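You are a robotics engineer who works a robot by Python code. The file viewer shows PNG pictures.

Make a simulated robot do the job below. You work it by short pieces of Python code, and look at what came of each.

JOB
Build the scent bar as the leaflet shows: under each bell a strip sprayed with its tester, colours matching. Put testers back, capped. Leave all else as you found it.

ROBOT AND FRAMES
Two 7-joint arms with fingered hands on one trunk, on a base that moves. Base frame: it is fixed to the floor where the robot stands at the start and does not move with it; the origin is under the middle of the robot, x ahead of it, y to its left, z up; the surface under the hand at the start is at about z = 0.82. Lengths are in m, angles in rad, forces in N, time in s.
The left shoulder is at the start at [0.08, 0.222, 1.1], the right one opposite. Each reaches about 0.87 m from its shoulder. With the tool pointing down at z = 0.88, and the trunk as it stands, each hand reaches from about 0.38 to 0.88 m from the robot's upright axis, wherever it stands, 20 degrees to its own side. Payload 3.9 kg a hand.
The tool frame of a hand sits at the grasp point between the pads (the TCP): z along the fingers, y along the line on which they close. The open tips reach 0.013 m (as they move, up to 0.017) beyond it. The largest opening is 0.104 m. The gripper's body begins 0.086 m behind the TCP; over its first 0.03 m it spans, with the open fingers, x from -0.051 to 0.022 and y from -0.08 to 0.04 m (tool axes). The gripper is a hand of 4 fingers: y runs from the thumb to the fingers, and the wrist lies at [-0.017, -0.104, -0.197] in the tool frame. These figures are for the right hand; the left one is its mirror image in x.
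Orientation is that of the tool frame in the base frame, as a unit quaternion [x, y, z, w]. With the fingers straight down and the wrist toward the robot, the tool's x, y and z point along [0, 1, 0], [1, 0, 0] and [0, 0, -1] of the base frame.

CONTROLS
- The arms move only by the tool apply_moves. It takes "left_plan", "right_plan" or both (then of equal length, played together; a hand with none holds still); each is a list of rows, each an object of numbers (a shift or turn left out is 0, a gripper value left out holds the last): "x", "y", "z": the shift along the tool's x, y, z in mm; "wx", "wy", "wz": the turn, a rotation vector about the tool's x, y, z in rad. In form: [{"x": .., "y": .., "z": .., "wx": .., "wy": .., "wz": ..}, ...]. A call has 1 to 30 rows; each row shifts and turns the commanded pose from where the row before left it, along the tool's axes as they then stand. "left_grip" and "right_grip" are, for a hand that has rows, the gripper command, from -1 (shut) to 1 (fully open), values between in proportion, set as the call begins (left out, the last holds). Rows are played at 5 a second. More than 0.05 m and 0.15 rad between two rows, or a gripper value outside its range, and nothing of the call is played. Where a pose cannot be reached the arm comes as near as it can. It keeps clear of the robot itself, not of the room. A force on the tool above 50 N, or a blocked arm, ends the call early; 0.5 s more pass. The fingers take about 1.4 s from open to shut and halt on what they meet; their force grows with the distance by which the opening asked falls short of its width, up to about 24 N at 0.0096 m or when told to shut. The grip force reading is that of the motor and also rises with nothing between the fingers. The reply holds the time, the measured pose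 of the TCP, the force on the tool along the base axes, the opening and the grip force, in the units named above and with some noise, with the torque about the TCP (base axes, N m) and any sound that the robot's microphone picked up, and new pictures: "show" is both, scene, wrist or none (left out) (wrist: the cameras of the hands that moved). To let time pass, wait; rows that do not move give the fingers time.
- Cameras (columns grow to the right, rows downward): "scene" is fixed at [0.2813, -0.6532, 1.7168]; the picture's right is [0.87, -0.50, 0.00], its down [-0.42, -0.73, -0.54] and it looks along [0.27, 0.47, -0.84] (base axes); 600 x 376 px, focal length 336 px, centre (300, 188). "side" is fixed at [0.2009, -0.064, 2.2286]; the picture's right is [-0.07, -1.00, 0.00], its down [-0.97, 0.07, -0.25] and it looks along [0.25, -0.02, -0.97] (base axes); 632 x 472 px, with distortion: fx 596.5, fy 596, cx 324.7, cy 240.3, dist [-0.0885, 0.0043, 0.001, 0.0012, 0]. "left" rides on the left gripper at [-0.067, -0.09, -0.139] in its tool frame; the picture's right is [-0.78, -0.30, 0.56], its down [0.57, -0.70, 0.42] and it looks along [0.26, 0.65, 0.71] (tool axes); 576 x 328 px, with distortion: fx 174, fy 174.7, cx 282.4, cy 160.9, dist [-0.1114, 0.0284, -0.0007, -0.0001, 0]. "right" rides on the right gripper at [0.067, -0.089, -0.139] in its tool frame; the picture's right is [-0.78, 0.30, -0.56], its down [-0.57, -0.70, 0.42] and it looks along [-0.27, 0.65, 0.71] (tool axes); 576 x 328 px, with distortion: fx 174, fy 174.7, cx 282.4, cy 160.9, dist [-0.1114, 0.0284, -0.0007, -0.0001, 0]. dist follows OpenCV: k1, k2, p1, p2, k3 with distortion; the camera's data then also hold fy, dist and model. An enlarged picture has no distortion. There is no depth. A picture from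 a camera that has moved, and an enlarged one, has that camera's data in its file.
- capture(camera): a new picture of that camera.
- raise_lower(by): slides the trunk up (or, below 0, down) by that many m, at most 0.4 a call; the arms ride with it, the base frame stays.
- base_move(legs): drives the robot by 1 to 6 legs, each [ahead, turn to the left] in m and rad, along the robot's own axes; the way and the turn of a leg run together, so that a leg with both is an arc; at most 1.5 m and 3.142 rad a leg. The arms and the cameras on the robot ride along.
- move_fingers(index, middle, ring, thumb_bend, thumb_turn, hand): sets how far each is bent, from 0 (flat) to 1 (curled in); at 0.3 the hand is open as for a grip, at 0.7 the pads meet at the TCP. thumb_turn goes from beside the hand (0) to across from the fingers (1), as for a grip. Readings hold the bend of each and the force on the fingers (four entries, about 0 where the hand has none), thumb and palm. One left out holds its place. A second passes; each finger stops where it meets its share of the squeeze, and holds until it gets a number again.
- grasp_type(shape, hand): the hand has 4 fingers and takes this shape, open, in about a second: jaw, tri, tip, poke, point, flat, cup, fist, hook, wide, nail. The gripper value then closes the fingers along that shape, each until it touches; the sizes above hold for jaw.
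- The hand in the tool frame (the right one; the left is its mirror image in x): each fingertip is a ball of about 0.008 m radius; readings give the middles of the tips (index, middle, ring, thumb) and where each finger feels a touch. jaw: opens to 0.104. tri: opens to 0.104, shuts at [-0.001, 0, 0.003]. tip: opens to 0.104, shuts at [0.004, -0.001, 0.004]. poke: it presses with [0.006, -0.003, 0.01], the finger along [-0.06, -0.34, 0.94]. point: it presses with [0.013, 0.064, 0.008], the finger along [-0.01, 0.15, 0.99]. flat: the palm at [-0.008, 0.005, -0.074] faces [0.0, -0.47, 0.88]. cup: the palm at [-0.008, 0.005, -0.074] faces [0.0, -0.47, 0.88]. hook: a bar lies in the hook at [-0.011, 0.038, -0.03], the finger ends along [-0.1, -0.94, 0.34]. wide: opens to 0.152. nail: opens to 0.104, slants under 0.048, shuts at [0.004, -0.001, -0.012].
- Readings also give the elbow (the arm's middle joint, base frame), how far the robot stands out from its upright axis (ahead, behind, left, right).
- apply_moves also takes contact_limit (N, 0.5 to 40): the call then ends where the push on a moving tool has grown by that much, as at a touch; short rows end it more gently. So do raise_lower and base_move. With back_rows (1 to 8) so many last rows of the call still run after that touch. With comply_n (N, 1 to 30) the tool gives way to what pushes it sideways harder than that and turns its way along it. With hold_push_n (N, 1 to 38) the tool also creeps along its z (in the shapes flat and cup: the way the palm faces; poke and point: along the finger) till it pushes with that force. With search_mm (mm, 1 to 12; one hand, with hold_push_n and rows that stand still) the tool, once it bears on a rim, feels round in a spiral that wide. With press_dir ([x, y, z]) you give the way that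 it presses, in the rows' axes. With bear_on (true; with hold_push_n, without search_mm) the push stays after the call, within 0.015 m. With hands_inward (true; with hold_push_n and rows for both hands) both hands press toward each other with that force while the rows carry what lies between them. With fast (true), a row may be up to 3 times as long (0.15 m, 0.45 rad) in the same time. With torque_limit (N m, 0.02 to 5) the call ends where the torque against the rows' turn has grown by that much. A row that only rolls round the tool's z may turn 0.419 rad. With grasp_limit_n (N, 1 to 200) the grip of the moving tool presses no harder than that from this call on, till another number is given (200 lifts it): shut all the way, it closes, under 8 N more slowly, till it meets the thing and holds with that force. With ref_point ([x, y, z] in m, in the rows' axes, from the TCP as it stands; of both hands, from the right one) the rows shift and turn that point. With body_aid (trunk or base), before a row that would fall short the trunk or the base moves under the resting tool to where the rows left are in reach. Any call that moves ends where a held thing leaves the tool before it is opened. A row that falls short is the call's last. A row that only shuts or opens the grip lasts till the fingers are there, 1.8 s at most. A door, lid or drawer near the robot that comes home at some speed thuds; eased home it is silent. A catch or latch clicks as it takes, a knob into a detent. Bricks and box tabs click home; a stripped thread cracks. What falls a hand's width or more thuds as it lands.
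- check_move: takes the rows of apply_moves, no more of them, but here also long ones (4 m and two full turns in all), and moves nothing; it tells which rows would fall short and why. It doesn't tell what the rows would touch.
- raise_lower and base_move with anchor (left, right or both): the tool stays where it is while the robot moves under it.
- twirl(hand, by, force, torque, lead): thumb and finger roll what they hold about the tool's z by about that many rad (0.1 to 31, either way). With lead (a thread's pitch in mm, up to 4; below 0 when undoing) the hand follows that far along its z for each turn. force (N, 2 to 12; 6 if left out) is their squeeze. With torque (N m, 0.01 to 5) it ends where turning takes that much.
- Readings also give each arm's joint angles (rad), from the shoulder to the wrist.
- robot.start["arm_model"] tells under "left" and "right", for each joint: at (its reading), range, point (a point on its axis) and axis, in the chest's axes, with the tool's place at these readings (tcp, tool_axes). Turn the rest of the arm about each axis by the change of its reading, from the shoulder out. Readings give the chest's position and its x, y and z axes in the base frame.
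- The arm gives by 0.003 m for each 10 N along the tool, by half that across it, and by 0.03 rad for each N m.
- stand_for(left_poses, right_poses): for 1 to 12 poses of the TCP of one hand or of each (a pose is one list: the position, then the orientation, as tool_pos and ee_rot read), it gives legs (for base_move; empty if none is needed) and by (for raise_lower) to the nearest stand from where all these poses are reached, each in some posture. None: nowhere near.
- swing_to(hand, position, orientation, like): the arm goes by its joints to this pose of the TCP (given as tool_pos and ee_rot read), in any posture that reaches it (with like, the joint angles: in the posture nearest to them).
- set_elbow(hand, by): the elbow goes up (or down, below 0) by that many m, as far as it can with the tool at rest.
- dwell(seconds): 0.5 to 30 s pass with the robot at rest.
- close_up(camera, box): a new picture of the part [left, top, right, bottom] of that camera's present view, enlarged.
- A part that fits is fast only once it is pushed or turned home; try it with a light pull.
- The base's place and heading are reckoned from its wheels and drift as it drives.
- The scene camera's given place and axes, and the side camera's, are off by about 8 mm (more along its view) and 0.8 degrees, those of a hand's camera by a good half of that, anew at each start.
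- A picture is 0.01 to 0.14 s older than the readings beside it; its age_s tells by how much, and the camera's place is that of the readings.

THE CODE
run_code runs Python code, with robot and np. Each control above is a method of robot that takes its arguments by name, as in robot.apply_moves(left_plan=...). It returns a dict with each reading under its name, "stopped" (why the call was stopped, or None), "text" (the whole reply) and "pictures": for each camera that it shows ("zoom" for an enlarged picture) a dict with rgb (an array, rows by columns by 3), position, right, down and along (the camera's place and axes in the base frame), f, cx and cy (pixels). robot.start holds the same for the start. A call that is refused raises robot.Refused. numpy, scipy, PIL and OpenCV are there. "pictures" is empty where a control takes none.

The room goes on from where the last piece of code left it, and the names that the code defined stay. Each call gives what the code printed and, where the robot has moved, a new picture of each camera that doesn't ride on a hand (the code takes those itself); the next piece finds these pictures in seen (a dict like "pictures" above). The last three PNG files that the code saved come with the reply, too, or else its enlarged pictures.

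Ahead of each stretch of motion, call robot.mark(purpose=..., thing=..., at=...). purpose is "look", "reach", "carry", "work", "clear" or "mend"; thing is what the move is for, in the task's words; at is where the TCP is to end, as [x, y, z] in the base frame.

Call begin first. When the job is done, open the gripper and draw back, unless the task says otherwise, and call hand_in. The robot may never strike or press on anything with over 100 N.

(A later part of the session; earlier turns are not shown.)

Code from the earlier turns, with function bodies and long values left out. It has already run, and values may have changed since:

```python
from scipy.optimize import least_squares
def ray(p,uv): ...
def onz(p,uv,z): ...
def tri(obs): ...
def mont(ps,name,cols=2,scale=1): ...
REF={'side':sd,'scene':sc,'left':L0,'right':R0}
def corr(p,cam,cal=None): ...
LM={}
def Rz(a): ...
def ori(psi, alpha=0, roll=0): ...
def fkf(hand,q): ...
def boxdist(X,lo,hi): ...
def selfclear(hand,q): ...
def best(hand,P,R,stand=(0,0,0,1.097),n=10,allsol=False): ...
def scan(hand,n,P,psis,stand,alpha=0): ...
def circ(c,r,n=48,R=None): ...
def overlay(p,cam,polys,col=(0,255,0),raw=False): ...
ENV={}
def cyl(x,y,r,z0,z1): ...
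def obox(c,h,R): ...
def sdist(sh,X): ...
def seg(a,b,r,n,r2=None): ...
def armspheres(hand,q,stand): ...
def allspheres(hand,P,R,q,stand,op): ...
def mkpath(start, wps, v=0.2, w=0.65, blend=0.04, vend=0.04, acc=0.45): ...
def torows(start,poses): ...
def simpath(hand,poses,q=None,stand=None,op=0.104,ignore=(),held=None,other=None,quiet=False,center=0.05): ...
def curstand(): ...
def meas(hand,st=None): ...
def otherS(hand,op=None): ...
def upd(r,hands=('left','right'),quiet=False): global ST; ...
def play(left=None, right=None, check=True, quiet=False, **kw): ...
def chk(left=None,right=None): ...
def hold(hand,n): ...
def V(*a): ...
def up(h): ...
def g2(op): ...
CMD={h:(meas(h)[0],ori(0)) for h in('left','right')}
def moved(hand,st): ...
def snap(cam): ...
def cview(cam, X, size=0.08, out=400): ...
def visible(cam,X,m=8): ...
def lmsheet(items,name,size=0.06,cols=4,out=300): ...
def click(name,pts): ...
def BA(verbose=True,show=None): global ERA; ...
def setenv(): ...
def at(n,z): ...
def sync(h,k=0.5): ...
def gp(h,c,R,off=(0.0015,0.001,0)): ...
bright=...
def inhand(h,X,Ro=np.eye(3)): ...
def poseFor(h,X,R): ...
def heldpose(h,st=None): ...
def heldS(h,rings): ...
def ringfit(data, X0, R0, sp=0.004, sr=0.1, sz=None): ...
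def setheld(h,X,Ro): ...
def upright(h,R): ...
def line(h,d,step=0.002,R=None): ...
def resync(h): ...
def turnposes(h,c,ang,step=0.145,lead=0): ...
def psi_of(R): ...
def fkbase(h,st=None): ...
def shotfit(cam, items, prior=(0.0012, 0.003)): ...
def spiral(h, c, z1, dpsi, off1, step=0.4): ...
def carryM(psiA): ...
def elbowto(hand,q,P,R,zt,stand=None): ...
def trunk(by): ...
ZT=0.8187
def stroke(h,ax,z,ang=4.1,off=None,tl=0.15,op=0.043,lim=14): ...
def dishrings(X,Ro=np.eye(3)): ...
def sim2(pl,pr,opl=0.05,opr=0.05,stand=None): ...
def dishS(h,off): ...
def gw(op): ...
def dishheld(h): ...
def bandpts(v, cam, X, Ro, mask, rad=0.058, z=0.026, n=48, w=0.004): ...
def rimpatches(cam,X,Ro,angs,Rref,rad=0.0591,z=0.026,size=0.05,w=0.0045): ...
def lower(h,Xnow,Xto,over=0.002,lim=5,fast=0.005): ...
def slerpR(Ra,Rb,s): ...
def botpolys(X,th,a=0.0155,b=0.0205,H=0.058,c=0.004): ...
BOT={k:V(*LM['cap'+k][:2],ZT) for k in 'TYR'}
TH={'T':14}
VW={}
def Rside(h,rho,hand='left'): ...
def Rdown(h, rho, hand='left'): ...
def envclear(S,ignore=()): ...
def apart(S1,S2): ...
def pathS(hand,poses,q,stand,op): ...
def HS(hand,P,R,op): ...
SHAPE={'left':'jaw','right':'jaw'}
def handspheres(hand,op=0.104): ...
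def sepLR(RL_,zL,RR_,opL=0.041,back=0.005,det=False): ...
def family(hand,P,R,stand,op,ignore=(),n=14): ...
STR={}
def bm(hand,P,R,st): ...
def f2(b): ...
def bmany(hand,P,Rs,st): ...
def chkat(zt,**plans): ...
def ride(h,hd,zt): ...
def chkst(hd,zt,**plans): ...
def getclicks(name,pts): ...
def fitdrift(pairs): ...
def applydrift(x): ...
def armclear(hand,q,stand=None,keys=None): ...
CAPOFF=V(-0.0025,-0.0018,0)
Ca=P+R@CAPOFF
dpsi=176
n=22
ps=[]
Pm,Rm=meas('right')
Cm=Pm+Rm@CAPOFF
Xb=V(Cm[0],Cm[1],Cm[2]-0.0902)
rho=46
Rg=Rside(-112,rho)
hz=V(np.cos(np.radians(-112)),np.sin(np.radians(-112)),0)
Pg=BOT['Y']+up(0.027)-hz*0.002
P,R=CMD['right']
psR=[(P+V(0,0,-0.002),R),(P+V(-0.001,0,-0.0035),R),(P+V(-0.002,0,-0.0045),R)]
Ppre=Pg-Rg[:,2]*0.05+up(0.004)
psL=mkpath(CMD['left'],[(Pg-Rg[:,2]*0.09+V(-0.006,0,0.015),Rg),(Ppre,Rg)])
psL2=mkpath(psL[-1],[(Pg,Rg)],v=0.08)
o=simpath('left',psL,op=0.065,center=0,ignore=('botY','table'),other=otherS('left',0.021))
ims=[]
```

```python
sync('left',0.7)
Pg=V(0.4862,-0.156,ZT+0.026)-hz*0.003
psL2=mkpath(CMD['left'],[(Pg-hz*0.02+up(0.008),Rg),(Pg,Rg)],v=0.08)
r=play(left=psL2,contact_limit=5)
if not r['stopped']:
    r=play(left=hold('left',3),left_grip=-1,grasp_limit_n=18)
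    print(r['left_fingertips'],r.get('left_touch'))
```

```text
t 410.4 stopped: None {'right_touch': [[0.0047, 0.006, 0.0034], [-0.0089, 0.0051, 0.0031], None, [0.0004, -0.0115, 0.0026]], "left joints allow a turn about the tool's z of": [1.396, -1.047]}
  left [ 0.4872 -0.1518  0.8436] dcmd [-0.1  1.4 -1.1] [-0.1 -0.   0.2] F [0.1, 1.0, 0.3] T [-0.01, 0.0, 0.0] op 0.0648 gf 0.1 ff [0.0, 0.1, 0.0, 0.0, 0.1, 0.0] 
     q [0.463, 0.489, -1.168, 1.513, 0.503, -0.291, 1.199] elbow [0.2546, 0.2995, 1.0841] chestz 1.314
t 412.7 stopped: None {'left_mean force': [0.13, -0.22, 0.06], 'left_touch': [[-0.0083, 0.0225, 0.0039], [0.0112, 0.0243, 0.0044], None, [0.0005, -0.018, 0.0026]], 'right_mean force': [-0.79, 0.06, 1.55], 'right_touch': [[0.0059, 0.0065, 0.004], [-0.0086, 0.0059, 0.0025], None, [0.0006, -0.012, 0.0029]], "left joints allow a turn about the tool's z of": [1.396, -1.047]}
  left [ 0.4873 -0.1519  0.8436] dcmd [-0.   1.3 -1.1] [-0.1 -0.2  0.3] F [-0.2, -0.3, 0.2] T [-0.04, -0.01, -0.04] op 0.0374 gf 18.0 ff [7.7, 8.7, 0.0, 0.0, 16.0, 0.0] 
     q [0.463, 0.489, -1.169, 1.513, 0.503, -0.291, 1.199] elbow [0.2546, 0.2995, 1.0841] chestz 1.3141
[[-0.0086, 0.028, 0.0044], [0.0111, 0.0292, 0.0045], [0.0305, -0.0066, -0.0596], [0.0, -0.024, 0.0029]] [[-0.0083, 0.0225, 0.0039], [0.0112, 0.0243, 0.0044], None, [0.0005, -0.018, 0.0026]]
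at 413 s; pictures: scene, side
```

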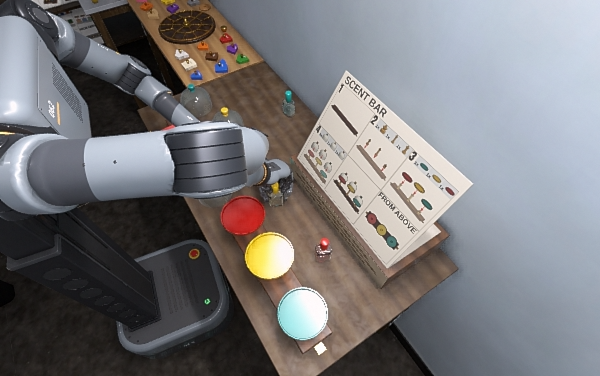

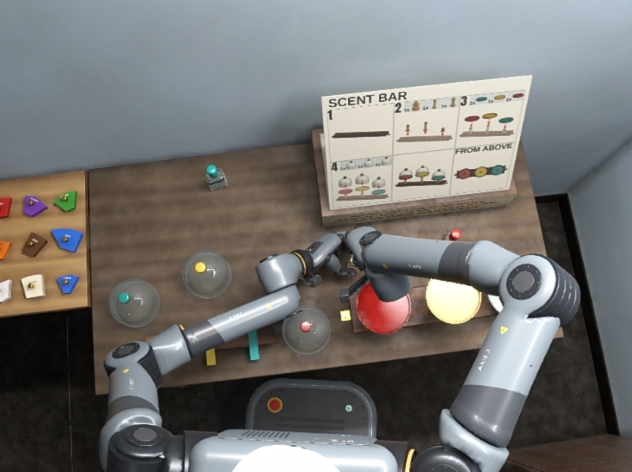

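```python
PCAP=meas('right'); PCAPcmd=CMD['right']
P,R=CMD['right']
robot.mark(purpose='work',thing='yellow tester cap',at=[float(v) for v in P+up(0.04)])
zs=[0.002,0.004,0.0065,0.009,0.012,0.016,0.021,0.026,0.031,0.036,0.04]
psR=[(P+up(z),R) for z in zs]
Pl,Rl=CMD['left']
psL=[(Pl-up(0.001),Rl),(Pl-up(0.002),Rl),(Pl-up(0.002),Rl),(Pl-up(0.002),Rl),(Pl-up(0.002),Rl),(Pl-up(0.001),Rl)]+[(Pl,Rl)]*5
r=play(right=psR,left=psL,contact_limit=14)
print(r['text'][-400:])
for c in ('scene','left','right'): snap(c)
ims=[]
for cam in ('scene','left','right'):
    v=cview(cam,BOT['Y']+up(0.095),0.1,600); VW['Y',cam]=v; ims.append(bright(v['rgb']) if 0 else v['rgb'])
mont(ims,'b.png',3,1)
```

```text
t 415.4 stopped: None {'left_touch': [[-0.0087, 0.0227, 0.004], [0.0113, 0.0237, 0.0036], None, [-0.0001, -0.019, 0.0034]], 'right_touch': [[0.0053, 0.0058, 0.0046], [-0.0092, 0.006, 0.0032], None, [-0.0004, -0.0128, 0.003]], "left joints allow a turn about the tool's z of": [1.222, -1.396], "right joints allow a turn about the tool's z of": [5.585, -1.92], 'heard': 'pop'}
  left [ 0.4868 -0.1528  0.8426] dcmd [-0.5  0.4 -2.1] [-0.1 -0.2  0.3] F [0.0, 0.7, 0.3] T [-0.05, -0.05, -0.02] op 0.037 gf 17.9 ff [7.7, 8.6, 0.1, 0.0, 16.5, 0.1] 
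     q [0.464, 0.487, -1.168, 1.51, 0.504, -0.291, 1.197] elbow [0.2529, 0.2963, 1.0825] chestz 1.314
  right [ 0.4904 -0.1545  0.9476] dcmd [ 1.3 -0.9 -1. ] [-0.1  0.  -0.2] F [-0.6, -0.6, -0.3] T [0.01, 0.01, 0.03] op 0.0109 gf 9.2 ff [5.0, 5.6, 0.1, 0.1, 9.5, 0.1] 
     q [1.819, 0.904, -2.199, 1.939, -2.457, 0.524, -1.478] elbow [0.3014, -0.3751, 1.4241] chestz 1.314
3751, 1.4241]
left joints allow a turn about the tool's z of: [1.222, -1.396]
right joints allow a turn about the tool's z of: [5.585, -1.92]
trunk travel left (down, up): [-0.766, 0.174]
robot x, y, heading: [0.0018, 0.0019, -0.108]
stands out: [0.574, 0.235, 0.396, 0.416]
chest position: [0.0007, 0.0006, 1.314]
chest axes: [[0.994, -0.1092, 0.0], [0.1092, 0.994, 0.0], [0.0, 0.0, 1.0]]
heard: pop
at 415 s; pictures: scene, side, b.png
```

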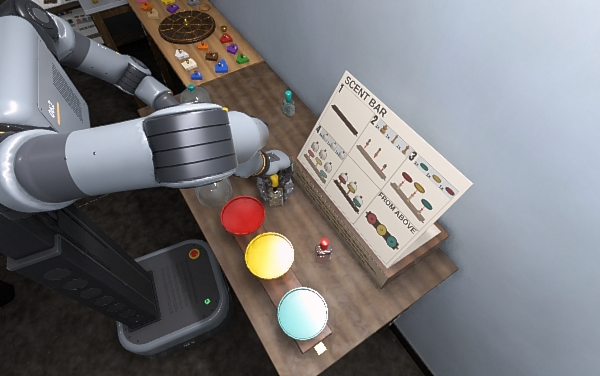

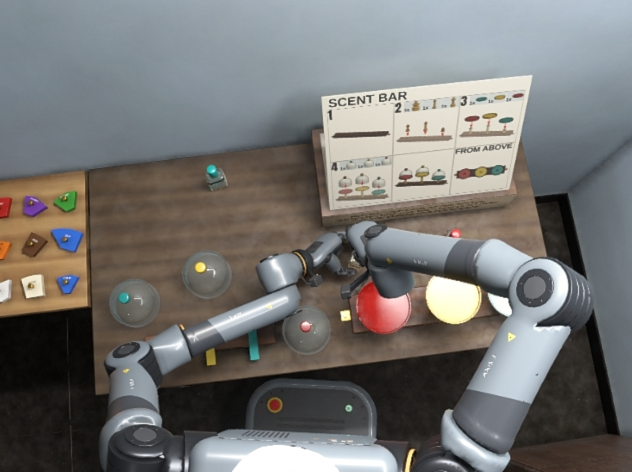

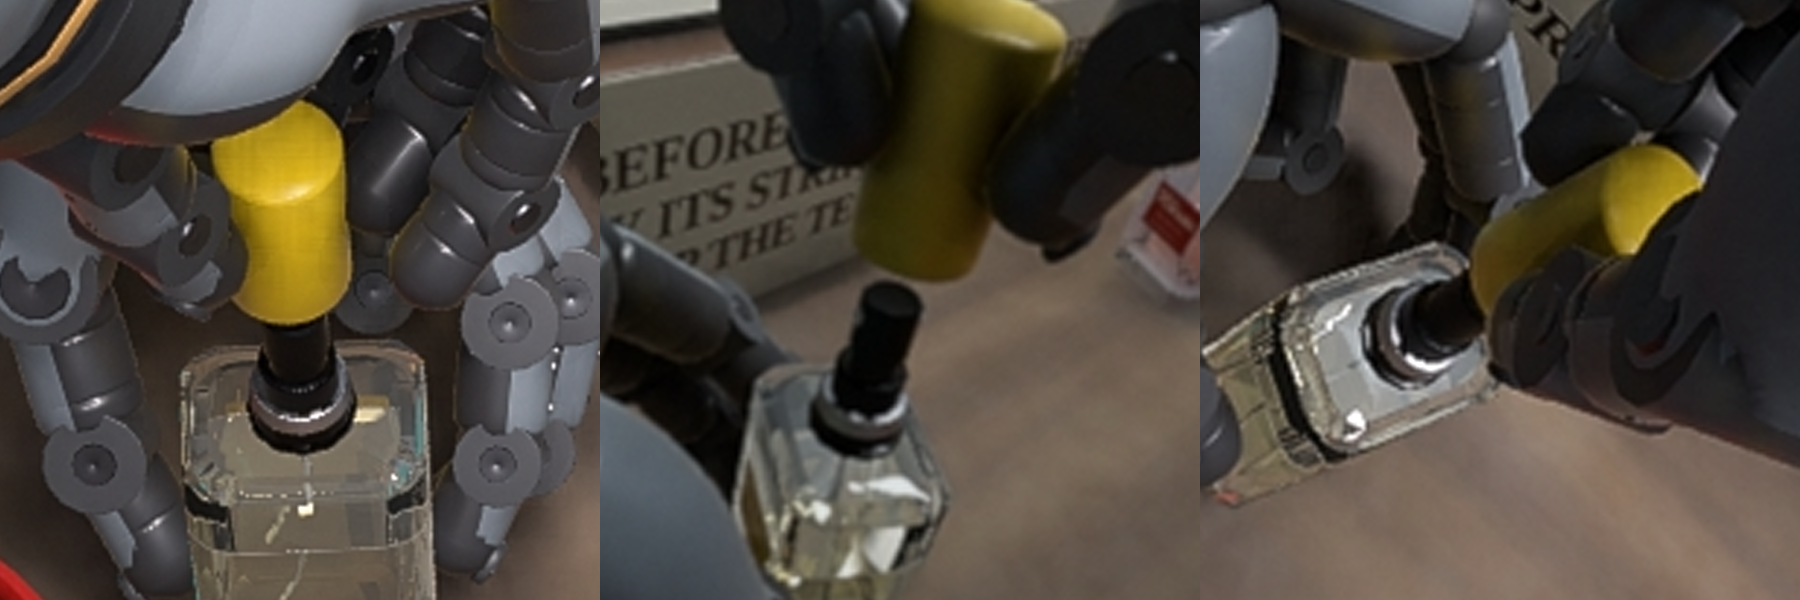

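```python
def gam(a,g=0.45): return (255*(a/255.0)**g).astype(np.uint8)
ims=[]
for cam in ('scene','left','right'):
    v=cview(cam,BOT['Y']+up(0.082),0.05,600); VW['Y',cam]=v; ims.append(gam(v['rgb']))
mont(ims,'b.png',3,1)
```

```text
at 415 s; pictures: b.png
```

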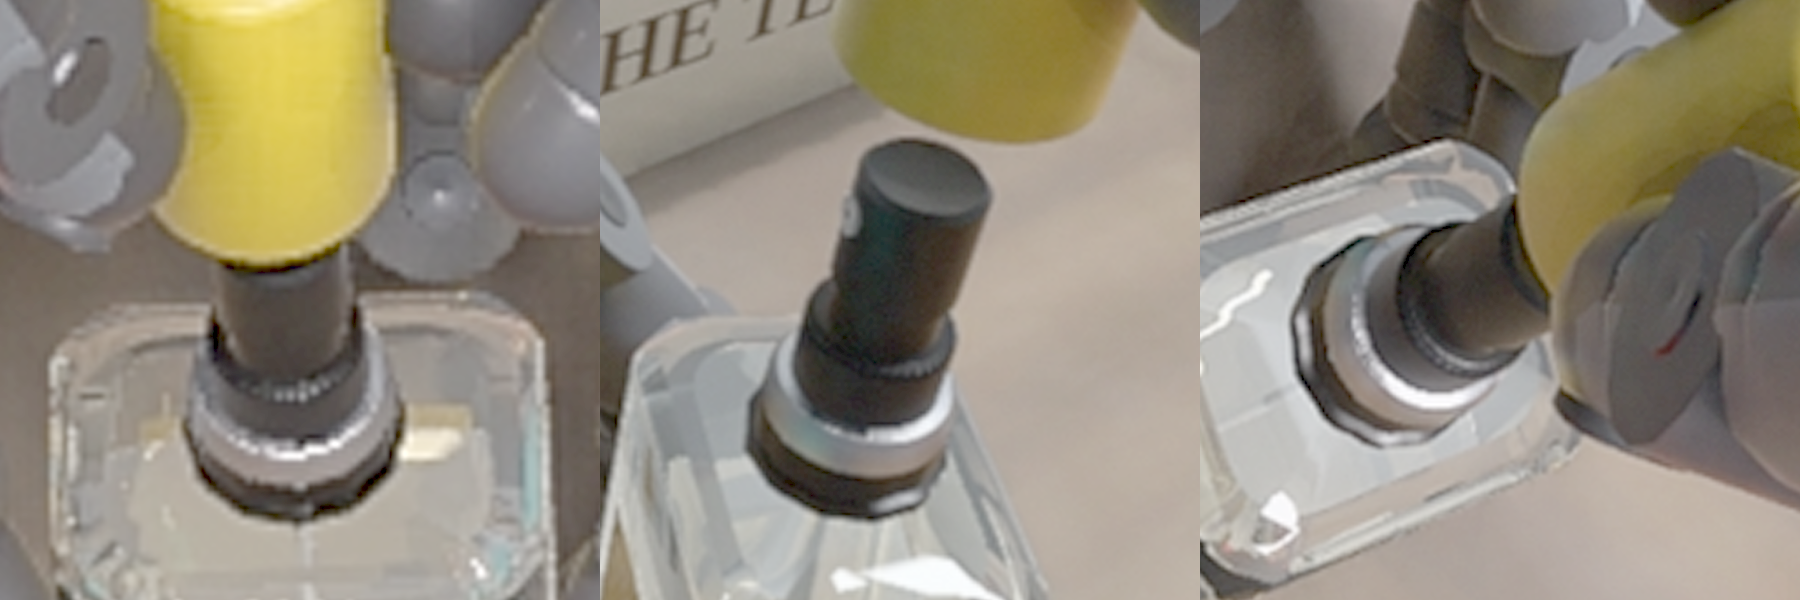

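```python
def axisfit(data,X0):
    # data: (pic,cam,uv,z or None): points that lie on the vertical axis
    def res(x):
        r=[]
        for pic,cam,uv,z in data:
            o,d=ray(corr(pic,cam),uv); n=np.cross(d,[0,0,1]); n/=np.linalg.norm(n); r.append((V(x[0],x[1],0)-o)@n)
        return np.array(r)*1000
    s=least_squares(res,X0[:2],x_scale=0.001); print('axis',np.round(s.x,4),'res mm',np.round(s.fun,1)); X=V(*s.x,0)
    for pic,cam,uv,z in data:
        o,d=ray(corr(pic,cam),uv); t=((X-o)[:2]@d[:2])/(d[:2]@d[:2]); print('  ',cam,z,'z %.4f'%(o+t*d)[2])
    return X
Xa=axisfit([(VW['Y','left'],'left',(326,176),'top'),(VW['Y','left'],'left',(250,445),'collar base'),(VW['Y','scene'],'scene',(284,300),''),(VW['Y','scene'],'scene',(296,425),'collar base'),(VW['Y','right'],'right',(190,340),'collar base')],BOT['Y'])
def pumppolys(X,th,ztop=0.0925):
    n=V(np.cos(np.radians(th)),np.sin(np.radians(th)),0); X=V(X[0],X[1],ZT)
    return [circ(X+up(ztop),0.0055,30),circ(X+up(0.0635),0.009,30),np.array([X+up(ztop-0.0045)+n*0.0055,X+up(ztop-0.0045)+n*0.02])]
ims=[]
for cam in ('scene','left','right'):
    v=dict(VW['Y',cam]); v['rgb']=gam(v['rgb']); ims.append(overlay(v,cam,pumppolys(Xa,68)))
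mont(ims,'b.png',3,1)
```

```text
axis [ 0.4866 -0.1545] res mm [ 0.5 -0.2  0.   0.1 -0.2]
   left top z 0.9147
   left collar base z 0.8845
   scene  z 0.8990
   scene collar base z 0.8799
   right collar base z 0.8839
at 415 s; pictures: b.png
```

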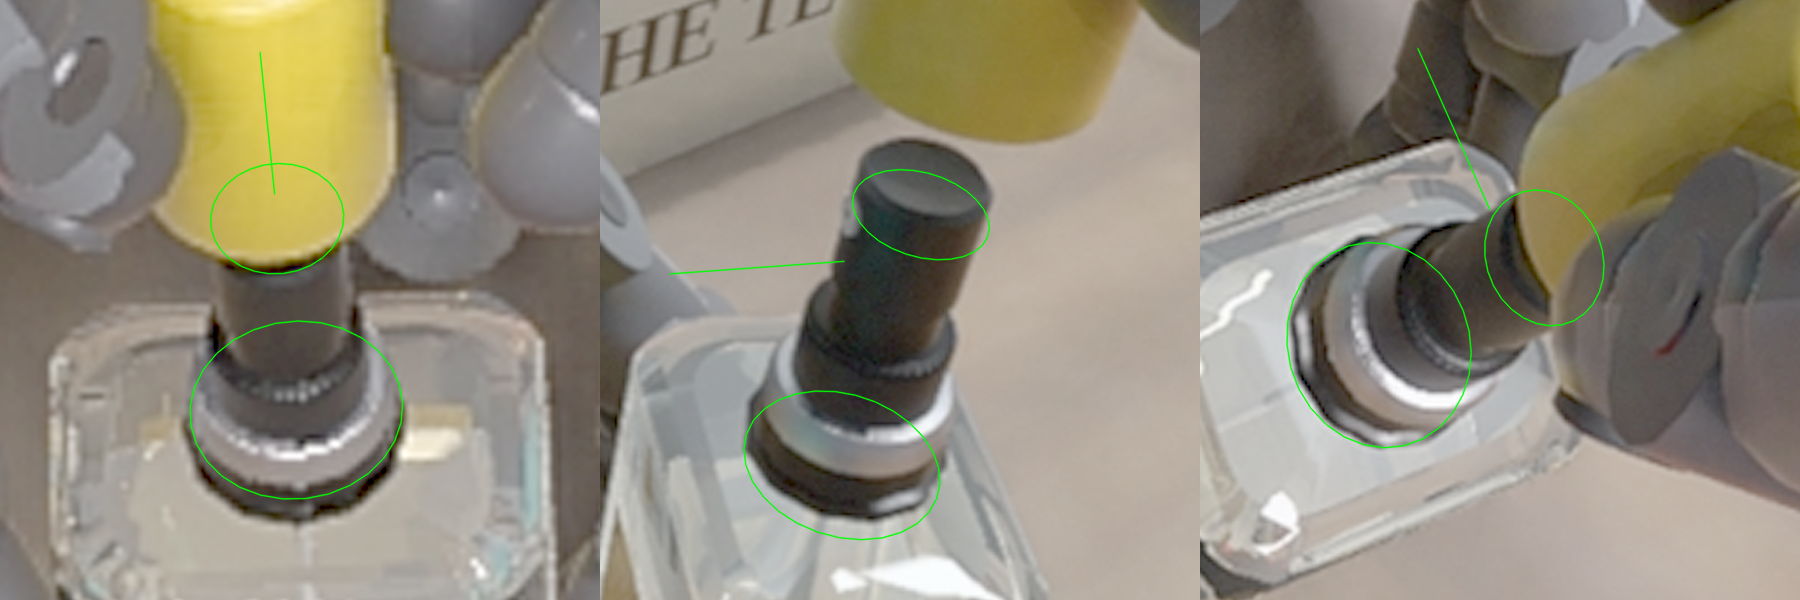

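```python
BOT['Y']=V(0.486,-0.1553,ZT); TH['Y']=68
ENV['botY']=cyl(*BOT['Y'][:2],0.025,ZT,ZT+0.063); ENV['capY']=cyl(*BOT['Y'][:2],0.009,ZT,ZT+0.096)
u=(STR['Y'][1]-STR['Y'][0]); u[2]=0; u/=np.linalg.norm(u); psis=np.degrees(np.arctan2(u[1],u[0]))-90
Rs=ori(psis,0,0); Ps=STR['Y'][0]+u*0.011; Ps[2]=0.8375+0.004
Pl,Rl=CMD['left']
def tostrip(start,Ps,Rs,mid=(0.42,0.07,0.935)):
    Pl,Rl=start; hz=Rl[:,2].copy(); hz[2]=0; hz/=np.linalg.norm(hz)
    return mkpath(start,[(Pl-hz*0.035+up(0.02),Rl),(Pl-hz*0.08+V(-0.012,0,0.07),Rl),(V(*mid),Rside(-140,22)),(Ps+V(0.02,-0.01,0.06),Rs),(Ps+up(0.028),Rs)])
for mid in [(0.42,0.07,0.935),(0.43,0.06,0.96),(0.40,0.08,0.92)]:
    psL=tostrip(CMD['left'],Ps,Rs,mid)
    o=simpath('left',psL+[(Ps,Rs)],op=0.062,center=0,ignore=('botY','table','rail'),other=otherS('left',0.021))
    chk(left=psL+[(Ps,Rs)])
snap('side');snap('scene')
ims=[]
for cam in ('side','scene'):
    v=cview(cam,STR['T'][0]+u*0.03,0.11,700); ims.append(gam(v['rgb'],0.7))
mont(ims,'b.png',2,1)
```

```text
left rows 18 ikerr 0.000 margin 0.03 self 0.099 dq 0.21 elbowz 1.09 [(14, 'lbox', 2, 'hand'), (23, 'capY', 0, 'hand'), (24, 'leaflet', 2, 'hand'), (32, 'other', 0, 'hand')] q [ 0.68  1.61 -1.91  2.32  0.59 -0.06 -0.11]
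check: every row is in reach
left rows 18 ikerr 0.000 margin 0.03 self 0.099 dq 0.21 elbowz 1.09 [(14, 'lbox', 2, 'hand'), (23, 'capY', 0, 'hand'), (24, 'leaflet', 2, 'hand'), (32, 'other', 0, 'hand')] q [ 0.69  1.61 -1.92  2.32  0.58 -0.06 -0.1 ]
check: every row is in reach
left rows 18 ikerr 0.000 margin 0.04 self 0.099 dq 0.22 elbowz 1.09 [(14, 'lbox', 2, 'hand'), (23, 'capY', 0, 'hand'), (24, 'leaflet', 2, 'hand'), (32, 'other', 0, 'hand')] q [ 0.69  1.61 -1.93  2.32  0.55 -0.06 -0.08]
check: every row is in reach
at 415 s; pictures: scene, side, b.png
```

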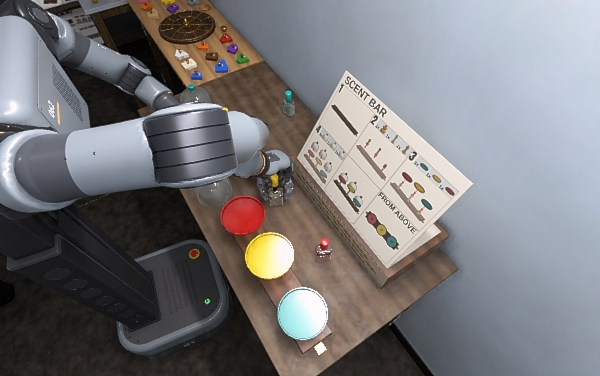

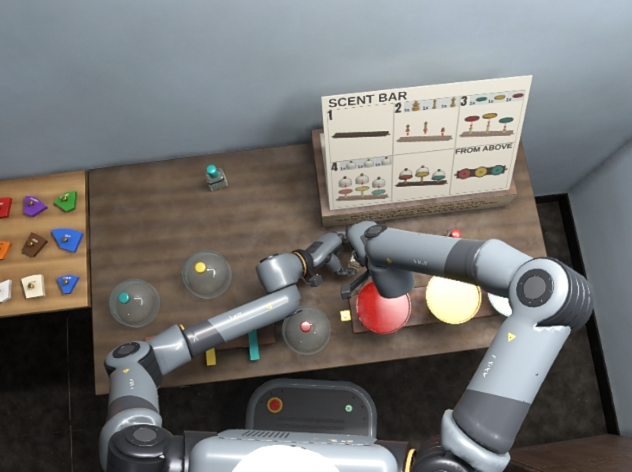

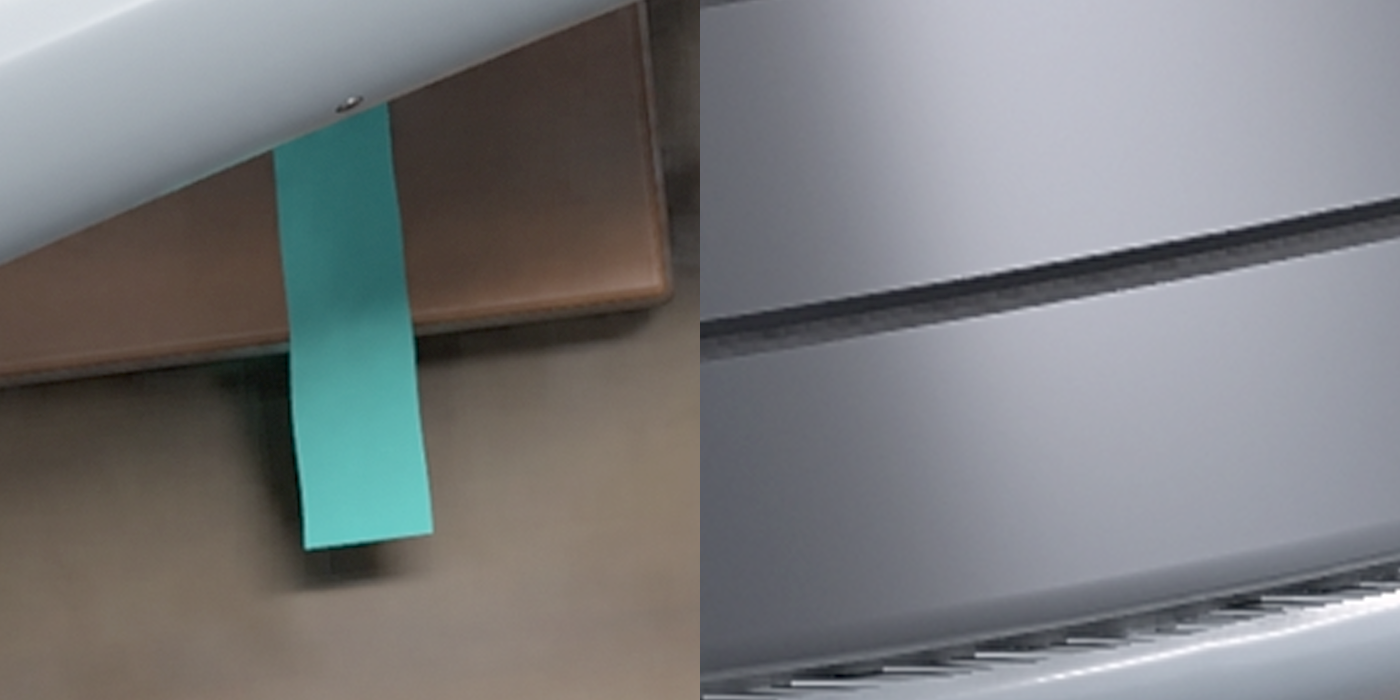

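```python
SHAPE['left']='tri'
def pinchpose(k,psi,al,d=0.014,z=0.023):
    uu=STR[k][1]-STR[k][0]; uu[2]=0; uu/=np.linalg.norm(uu)
    R=ori(psi,al,0); X=STR[k][0]+uu*d; X[2]=ZT+z
    return X-R@V(-0.004,0,0.004),R
for k in 'YRT':
    for psi in [3,-20,-40]:
        for al in [45,55]:
            P,R=pinchpose(k,psi,al)
            Pl,Rl=CMD['left']; hz=Rl[:,2].copy(); hz[2]=0; hz/=np.linalg.norm(hz); dirv=V(np.cos(np.radians(psi)),np.sin(np.radians(psi)),0)
            ps=mkpath(CMD['left'],[(Pl-hz*0.035+up(0.02),Rl),(Pl-hz*0.08+V(-0.012,0,0.07),Rl),(V(0.42,0.07,0.95),ori(-45,25,-15)),(P+V(-0.0,0.0,0.075),ori(psi,al-5,0)),(P-dirv*0.03+up(0.02),R),(P-dirv*0.02,R),(P,R)])
            print(k,psi,al,end=' '); o=simpath('left',ps,op=0.02,center=0,ignore=('botY','capY','lbox','leaflet'))
            if al==55: chk(left=ps)
```

```text
Y 3 45 left rows 20 ikerr 0.020 margin 0.03 self -0.040 dq 1.79 elbowz 1.09 [(3, 'table', 19, 'hand'), (9, 'rail', 19, 'hand')] q [-0.92  0.65 -0.68  2.11  1.16  0.92 -0.96]
Y 3 55 left rows 21 ikerr 0.002 margin 0.03 self -0.040 dq 0.98 elbowz 1.09 [(1, 'table', 20, 'hand'), (12, 'rail', 20, 'hand')] q [-0.89  0.53 -0.69  1.92  0.86  1.05 -0.75]
check: every row is in reach
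Y -20 45 left rows 18 ikerr 0.003 margin 0.03 self 0.024 dq 0.97 elbowz 1.09 [(3, 'table', 17, 'hand'), (7, 'rail', 17, 'hand')] q [-0.87  0.89 -0.66  2.06  0.9   0.77 -0.62]
Y -20 55 left rows 18 ikerr 0.000 margin 0.03 self 0.024 dq 0.82 elbowz 1.09 [(1, 'table', 17, 'hand'), (10, 'rail', 17, 'hand')] q [-0.9   0.63 -0.56  1.83  0.43  0.91 -0.29]
check: every row is in reach
Y -40 45 left rows 18 ikerr 0.000 margin 0.06 self 0.060 dq 0.25 elbowz 1.09 [(3, 'table', 17, 'hand'), (7, 'rail', 17, 'hand')] q [-0.93  0.56 -0.29  1.77 -0.32  0.78  0.4 ]
Y -40 55 left rows 18 ikerr 0.000 margin 0.11 self 0.062 dq 0.27 elbowz 1.09 [(1, 'table', 17, 'hand'), (9, 'rail', 17, 'hand')] q [-0.85  0.5  -0.31  1.62 -0.26  1.02  0.33]
check: every row is in reach
R 3 45 left rows 20 ikerr 0.022 margin 0.03 self -0.072 dq 0.89 elbowz 1.09 [(3, 'table', 19, 'hand'), (9, 'rail', 19, 'hand')] q [-1.04 -0.36  0.2   1.75 -0.74  0.83  0.59]
R 3 55 left rows 21 ikerr 0.012 margin 0.03 self -0.072 dq 0.65 elbowz 1.09 [(1, 'table', 20, 'hand'), (12, 'rail', 20, 'hand')] q [-0.96 -0.34  0.23  1.62 -0.58  1.02  0.45]
check: every row is in reach
R -20 45 left rows 20 ikerr 0.000 margin 0.03 self -0.005 dq 0.57 elbowz 1.09 [(3, 'table', 19, 'hand'), (7, 'rail', 19, 'hand')] q [-0.95 -0.02  0.24  1.64 -0.82  1.02  0.76]
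R -20 55 left rows 20 ikerr 0.000 margin 0.03 self 0.017 dq 0.27 elbowz 1.09 [(1, 'table', 19, 'hand'), (10, 'rail', 19, 'hand')] q [-0.91  0.1   0.11  1.52 -0.49  1.13  0.53]
check: every row is in reach
R -40 45 left rows 20 ikerr 0.000 margin 0.03 self 0.092 dq 0.23 elbowz 1.09 [(3, 'table', 19, 'hand'), (7, 'rail', 19, 'hand')] q [-0.91  0.66 -0.16  1.6  -0.26  0.99  0.49]
R -40 55 left rows 20 ikerr 0.000 margin 0.10 self 0.090 dq 0.24 elbowz 1.09 [(1, 'table', 19, 'hand'), (9, 'rail', 19, 'hand')] q [-0.82  0.65 -0.23  1.45 -0.14  1.2   0.39]
check: every row is in reach
T 3 45 left rows 20 ikerr 0.025 margin 0.03 self -0.068 dq 2.17 elbowz 1.09 [(3, 'table', 19, 'hand'), (9, 'rail', 19, 'hand')] q [-0.89  0.38 -0.8   2.04  1.04  0.86 -1.12]
T 3 55 left rows 21 ikerr 0.001 margin 0.03 self -0.068 dq 1.05 elbowz 1.09 [(1, 'table', 20, 'hand'), (12, 'rail', 20, 'hand')] q [-0.85  0.32 -0.82  1.85  0.78  1.03 -0.9 ]
check: every row is in reach
T -20 45 left rows 17 ikerr 0.000 margin 0.03 self -0.040 dq 1.56 elbowz 1.09 [(3, 'table', 16, 'hand'), (7, 'rail', 16, 'hand')] q [-0.86  0.59 -0.72  2.08  0.81  0.59 -0.81]
T -20 55 left rows 18 ikerr 0.000 margin 0.03 self -0.040 dq 0.70 elbowz 1.09 [(1, 'table', 17, 'hand'), (10, 'rail', 17, 'hand')] q [-0.94  0.28 -0.58  1.79  0.11  0.78 -0.26]
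check: every row is in reach
T -40 45 left rows 16 ikerr 0.000 margin 0.11 self -0.008 dq 0.27 elbowz 1.09 [(3, 'table', 15, 'hand'), (7, 'rail', 15, 'hand')] q [-0.91  0.37 -0.42  1.83 -0.5   0.63  0.37]
T -40 55 left rows 17 ikerr 0.000 margin 0.15 self -0.006 dq 0.26 elbowz 1.09 [(1, 'table', 16, 'hand'), (9, 'rail', 16, 'hand')] q [-0.85  0.33 -0.42  1.68 -0.4   0.87  0.27]
check: every row is in reach
at 415 s; pictures: scene, side
```

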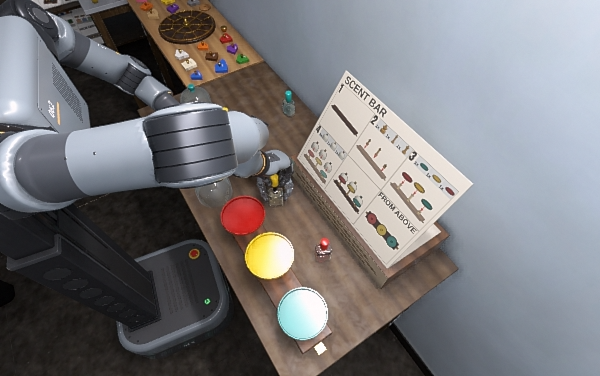

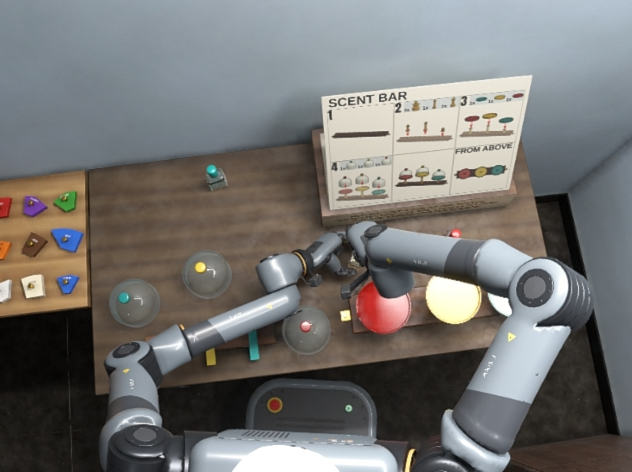

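```python
psiS,alS=-35,50
dirS=V(np.cos(np.radians(psiS)),np.sin(np.radians(psiS)),0)
P,R=pinchpose('Y',psiS,alS,0.013,0.0205)
Pl,Rl=CMD['left']; hz=Rl[:,2].copy(); hz[2]=0; hz/=np.linalg.norm(hz)
Ph=P-dirS*0.02+up(0.066)
psL=mkpath(CMD['left'],[(Pl-hz*0.035+up(0.02),Rl),(Pl-hz*0.08+V(-0.012,0,0.07),Rl),(V(0.42,0.07,0.945),ori(-42,25,-15)),(Ph+V(0.04,-0.03,0.012),ori(psiS,alS-6,0)),(Ph,R)])
o=simpath('left',psL,op=0.062,center=0,ignore=('botY',),other=otherS('left',0.021))
o=simpath('left',[(Ph,R)],q=o[0],op=0.104,center=0)
print(fkf('left',o[0])[2][3]@Rz(curstand()[2]).T+up(curstand()[3]))
robot.mark(purpose='clear',thing='yellow tester',at=[float(v) for v in Pl-hz*0.08+up(0.07)])
r=play(left=hold('left',1),left_grip=g2(0.06))
robot.mark(purpose='reach',thing='yellow strip',at=[float(v) for v in P])
r=play(left=psL)
```

```text
left rows 16 ikerr 0.000 margin 0.03 self 0.045 dq 0.26 elbowz 1.09 [(14, 'lbox', 2, 'hand'), (16, 'table', 0, 'hand'), (23, 'capY', 0, 'hand'), (23, 'leaflet', 2, 'hand'), (32, 'other', 0, 'hand')] q [-1.12  0.45 -0.18  1.94 -0.38  0.86  0.45]
left rows 1 ikerr 0.000 margin 0.03 self 0.067 dq 0.00 elbowz 1.19 [(33, 'table', 0, 'hand')] q [-1.12  0.45 -0.18  1.94 -0.38  0.86  0.45]
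[-0.1597  0.3204  1.1917]
t 416.9 stopped: None {'left_mean force': [0.0, -0.1, 0.44], 'right_mean force': [-0.06, -0.23, -0.05], 'right_touch': [[0.0051, 0.0061, 0.0042], [-0.009, 0.0059, 0.0033], None, [0.0001, -0.0127, 0.0029]], "left joints allow a turn about the tool's z of": [1.222, -1.396]}
  left [ 0.4868 -0.1528  0.8424] dcmd [-0.5  0.4 -2.3] [-0.1 -0.   0.2] F [-0.1, -0.2, -0.9] T [0.02, 0.02, 0.03] op 0.0598 gf 0.1 ff [0.1, 0.1, 0.0, 0.1, 0.0, 0.1] 
     q [0.464, 0.487, -1.169, 1.51, 0.504, -0.291, 1.199] elbow [0.2544, 0.2967, 1.0836] chestz 1.314
t 420.6 stopped: None {'right_touch': [[0.0049, 0.006, 0.0038], [-0.0094, 0.0058, 0.0027], None, [0.0006, -0.0127, 0.0029]], "left joints allow a turn about the tool's z of": [3.142, -0.175]}
  left [0.2593 0.2099 0.9087] dcmd [ 0.2 -0.1  0.9] [-0.2 -0.2 -0. ] F [0.2, 0.2, -0.6] T [-0.02, 0.03, 0.02] op 0.0598 gf 0.1 ff [0.0, 0.0, 0.0, 0.0, 0.1, 0.1] 
     q [-1.122, 0.478, -0.19, 1.946, -0.346, 0.855, 0.421] elbow [-0.1588, 0.326, 1.1957] chestz 1.3138
at 421 s; pictures: scene, side
```

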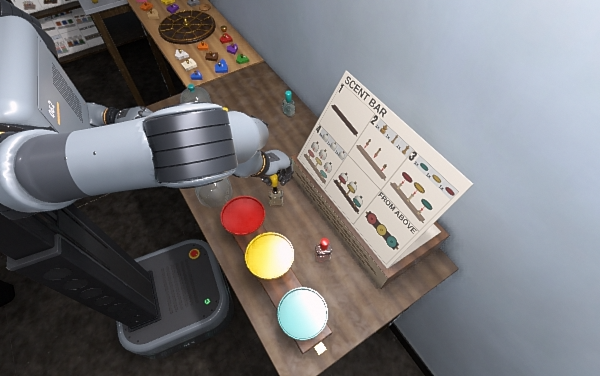

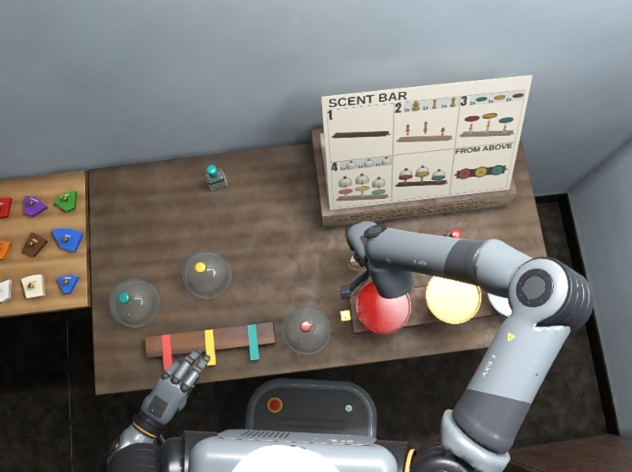

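```python
r=robot.grasp_type(shape='tip',hand='left'); upd(r,('left',)); print(r['left_fingertips'],r['left_bend'])
for c in ('left','side'): snap(c)
mont([gam(REF['left']['rgb'],0.8)],'a.png',1,2)
ims=[]
for k in 'YT':
  for cam in ('left','side'):
    X=STR[k][0]+u*0.035
    if not visible(cam,X): continue
    v=cview(cam,X,0.11,600); VW['s'+k,cam]=v; w=dict(v); w['rgb']=gam(v['rgb'],0.7)
    ims.append(overlay(w,cam,[LM['s'+k+c] for c in 'abcd']))
mont(ims,'b.png',2,1)
```

```text
t 421.5 stopped: None {'right_touch': [[0.0047, 0.0057, 0.0033], [-0.0089, 0.007, 0.004], None, [-0.0001, -0.0118, 0.0027]]}
  left [0.2594 0.2098 0.9086] dcmd [ 0.3 -0.2  0.8] [-0.  -0.   0.2] F [0.1, -0.3, -0.2] T [0.0, -0.02, 0.03] op 0.0919 gf 0.0 ff [0.0, 0.0, 0.0, 0.0, 0.1, 0.1] 
     q [-1.122, 0.478, -0.19, 1.946, -0.346, 0.853, 0.422] elbow [-0.1588, 0.326, 1.1957] chestz 1.3138
[[-0.0119, 0.0584, 0.0037], [0.0113, -0.0034, -0.0411], [0.0304, -0.0068, -0.0539], [0.0002, -0.059, 0.0014]] [0.32, 0.9, 0.95, 0.35, 0.98]
at 425 s; pictures: scene, side, a.png, b.png
```

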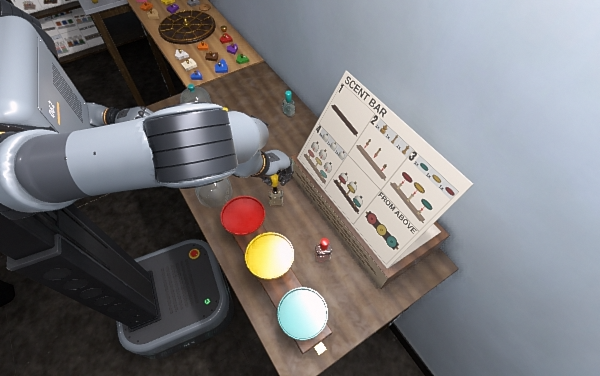

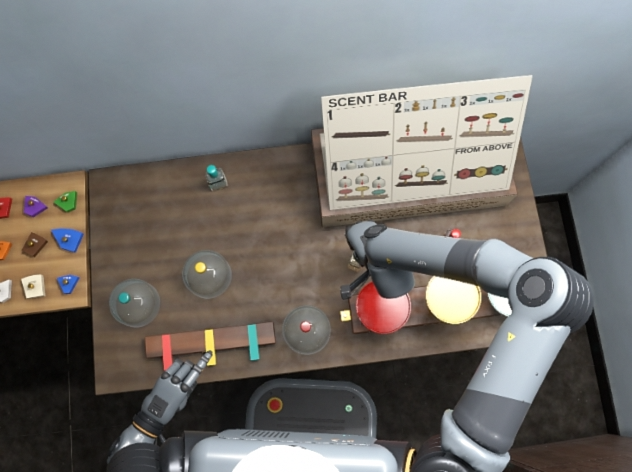

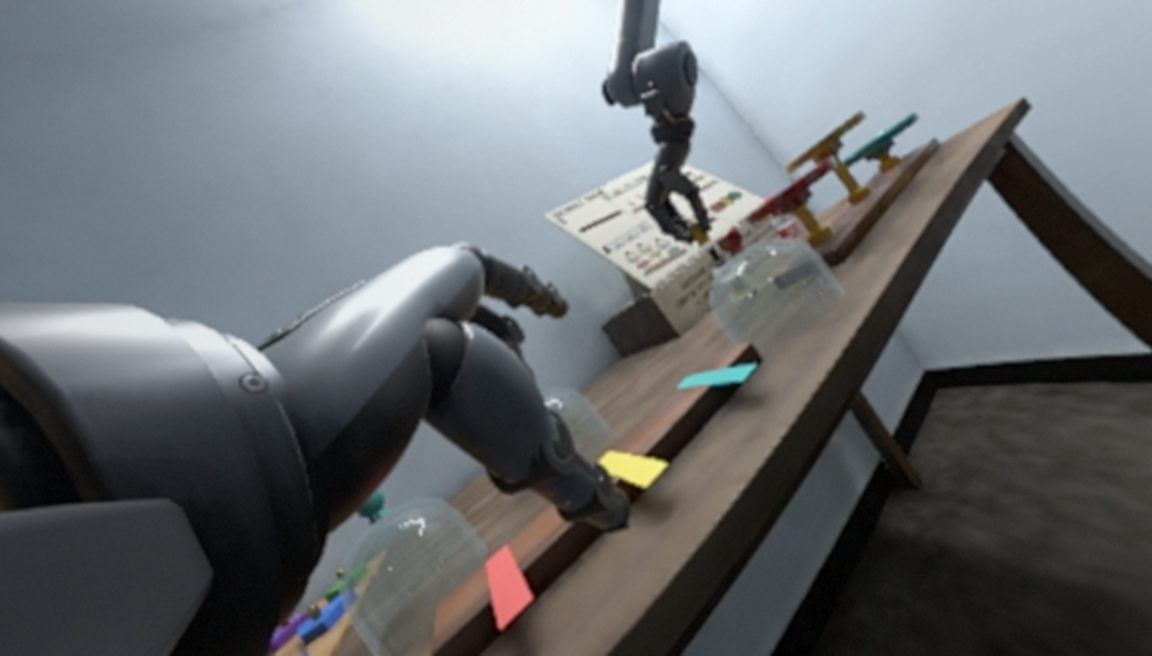

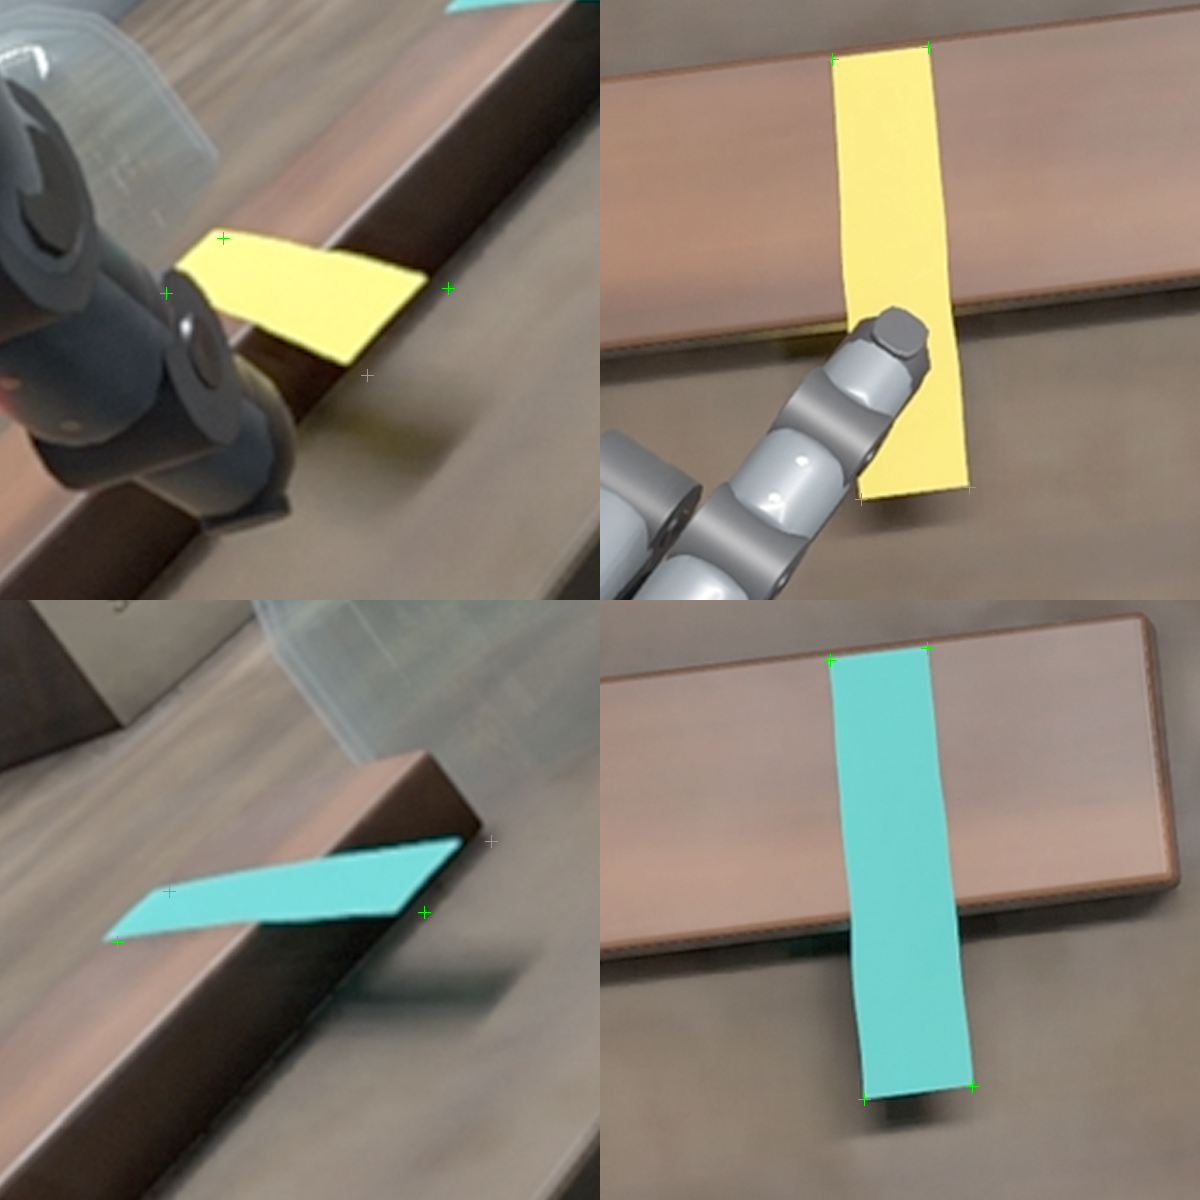

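```python
def tr(k,uvl,uvs): return tri([(corr(VW['s'+k,'left'],'left'),uvl),(corr(VW['s'+k,'side'],'side'),uvs)])
for n,k,uvl,uvs in [('sYc','Y',(347,367),(261,499)),('sYd','Y',(429,278),(369,487)),('sYb','Y',(213,230),(328,47)),('sTc','T',(397,314),(264,499)),('sTd','T',(463,239),(373,486)),('sTa','T',(104,341),(230,60)),('sTb','T',(155,290),(327,49))]:
    X,e=tr(k,uvl,uvs); print(n,np.round(X,4),np.round((X-LM[n])*1000,1),np.round(np.array(e)*1000,1))
X,e=tr('T',(423,152),(541,16)); print('rail far top',X,e)
q=corr(VW['sT','left'],'left'); print('rail near bottom on table', onz(q,(483,225),ZT), onz(corr(VW['sT','side'],'side'),(579,288),ZT))
X,e=tr('T',(423,152),(577,281)); print('rail near top',X,e)
X,e=tr('T',(483,225),(579,289)); print('rail near bottom',X,e)
```

```text
sYc [0.2624 0.2031 0.8392] [0.2 0.7 2.6] [1.1 1.1]
sYd [0.2634 0.1834 0.8392] [0.2 0.5 2.8] [1.1 1.1]
sYb [0.343  0.1893 0.841 ] [-0.1  0.2  2.7] [0.7 0.7]
sTc [0.2696 0.1041 0.8383] [1.  1.3 1.5] [1.8 1.8]
sTd [0.2707 0.0841 0.8387] [1.  1.  2.2] [1.7 1.7]
sTa [0.3487 0.1076 0.8397] [0.3 0.9 1.5] [1.2 1.2]
sTb [0.3498 0.0898 0.8401] [0.3 1.  1.7] [1.3 1.3]
rail far top [0.3429 0.0386 0.8315] [np.float64(0.01548195744200567), np.float64(0.015481957442005577)]
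rail near bottom on table [0.3122 0.0442 0.8187] [0.3045 0.0456 0.8187]
rail near top [0.3063 0.0466 0.8386] [np.float64(0.0030258745528673773), np.float64(0.0030258745528673196)]
rail near bottom [0.3057 0.0471 0.8208] [np.float64(0.002247870440353464), np.float64(0.002247870440353401)]
at 425 s; pictures: none, as the robot has not moved
```

```python
STR['Y']=(V(0.2634,0.1933,0.839),V(0.3428,0.1985,0.841))
P,R=pinchpose('Y',psiS,alS,0.013,0.022)
sync('left',0.7)
Pa=P-dirS*0.021+up(0.008)
P0_,R0_=CMD['left']
ps=[(P0_+(Pa-P0_)*s,slerpR(R0_,R,s)) for s in [0.05,0.15,0.3,0.48,0.66,0.82,0.94,1]]
r=play(left=ps,left_grip=g2(0.014),grasp_limit_n=10)
Pm,Rm=meas('left'); tips=Pm+np.array(r['left_fingertips'])@Rm.T; print(r['left_fingertips']); print(np.round(tips,4))
snap('left'); snap('side')
v=cview('left',P+V(0,0,-0.003),0.09,800); w=dict(v); w['rgb']=gam(v['rgb'],0.6); VW['p','left']=v
v2=cview('side',P,0.09,800); w2=dict(v2); w2['rgb']=gam(v2['rgb'],0.7)
mont([overlay(w,'left',[tips[0],tips[3],STR['Y'][0]]),overlay(w2,'side',[tips[0],tips[3],STR['Y'][0]])],'b.png',2,1)
```

```text
t 429.3 stopped: None {'right_touch': [[0.0051, 0.0061, 0.0041], [-0.0078, 0.0074, 0.0039], None, [0.0008, -0.0123, 0.0045]], "left joints allow a turn about the tool's z of": [3.316, -0.873]}
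  left [0.2578 0.2101 0.8519] dcmd [-1.2 -1.1  0.6] [-0.1 -0.1  0.1] F [-0.7, -0.5, -0.5] T [0.02, 0.0, -0.02] op 0.0142 gf 0.0 ff [0.0, 0.0, 0.0, 0.0, 0.1, 0.1] 
     q [-0.986, 0.44, -0.239, 1.723, -0.321, 0.927, 0.358] elbow [-0.137, 0.3248, 1.1582] chestz 1.3138
[[-0.0086, 0.0129, 0.0038], [0.0107, -0.0043, -0.0465], [0.0304, -0.0068, -0.0539], [-0.0008, -0.0154, 0.0033]]
[[0.2621 0.1967 0.8594]
 [0.2324 0.2409 0.8784]
 [0.2377 0.2612 0.8812]
 [0.2513 0.2136 0.838 ]]
at 429 s; pictures: scene, side, b.png
```

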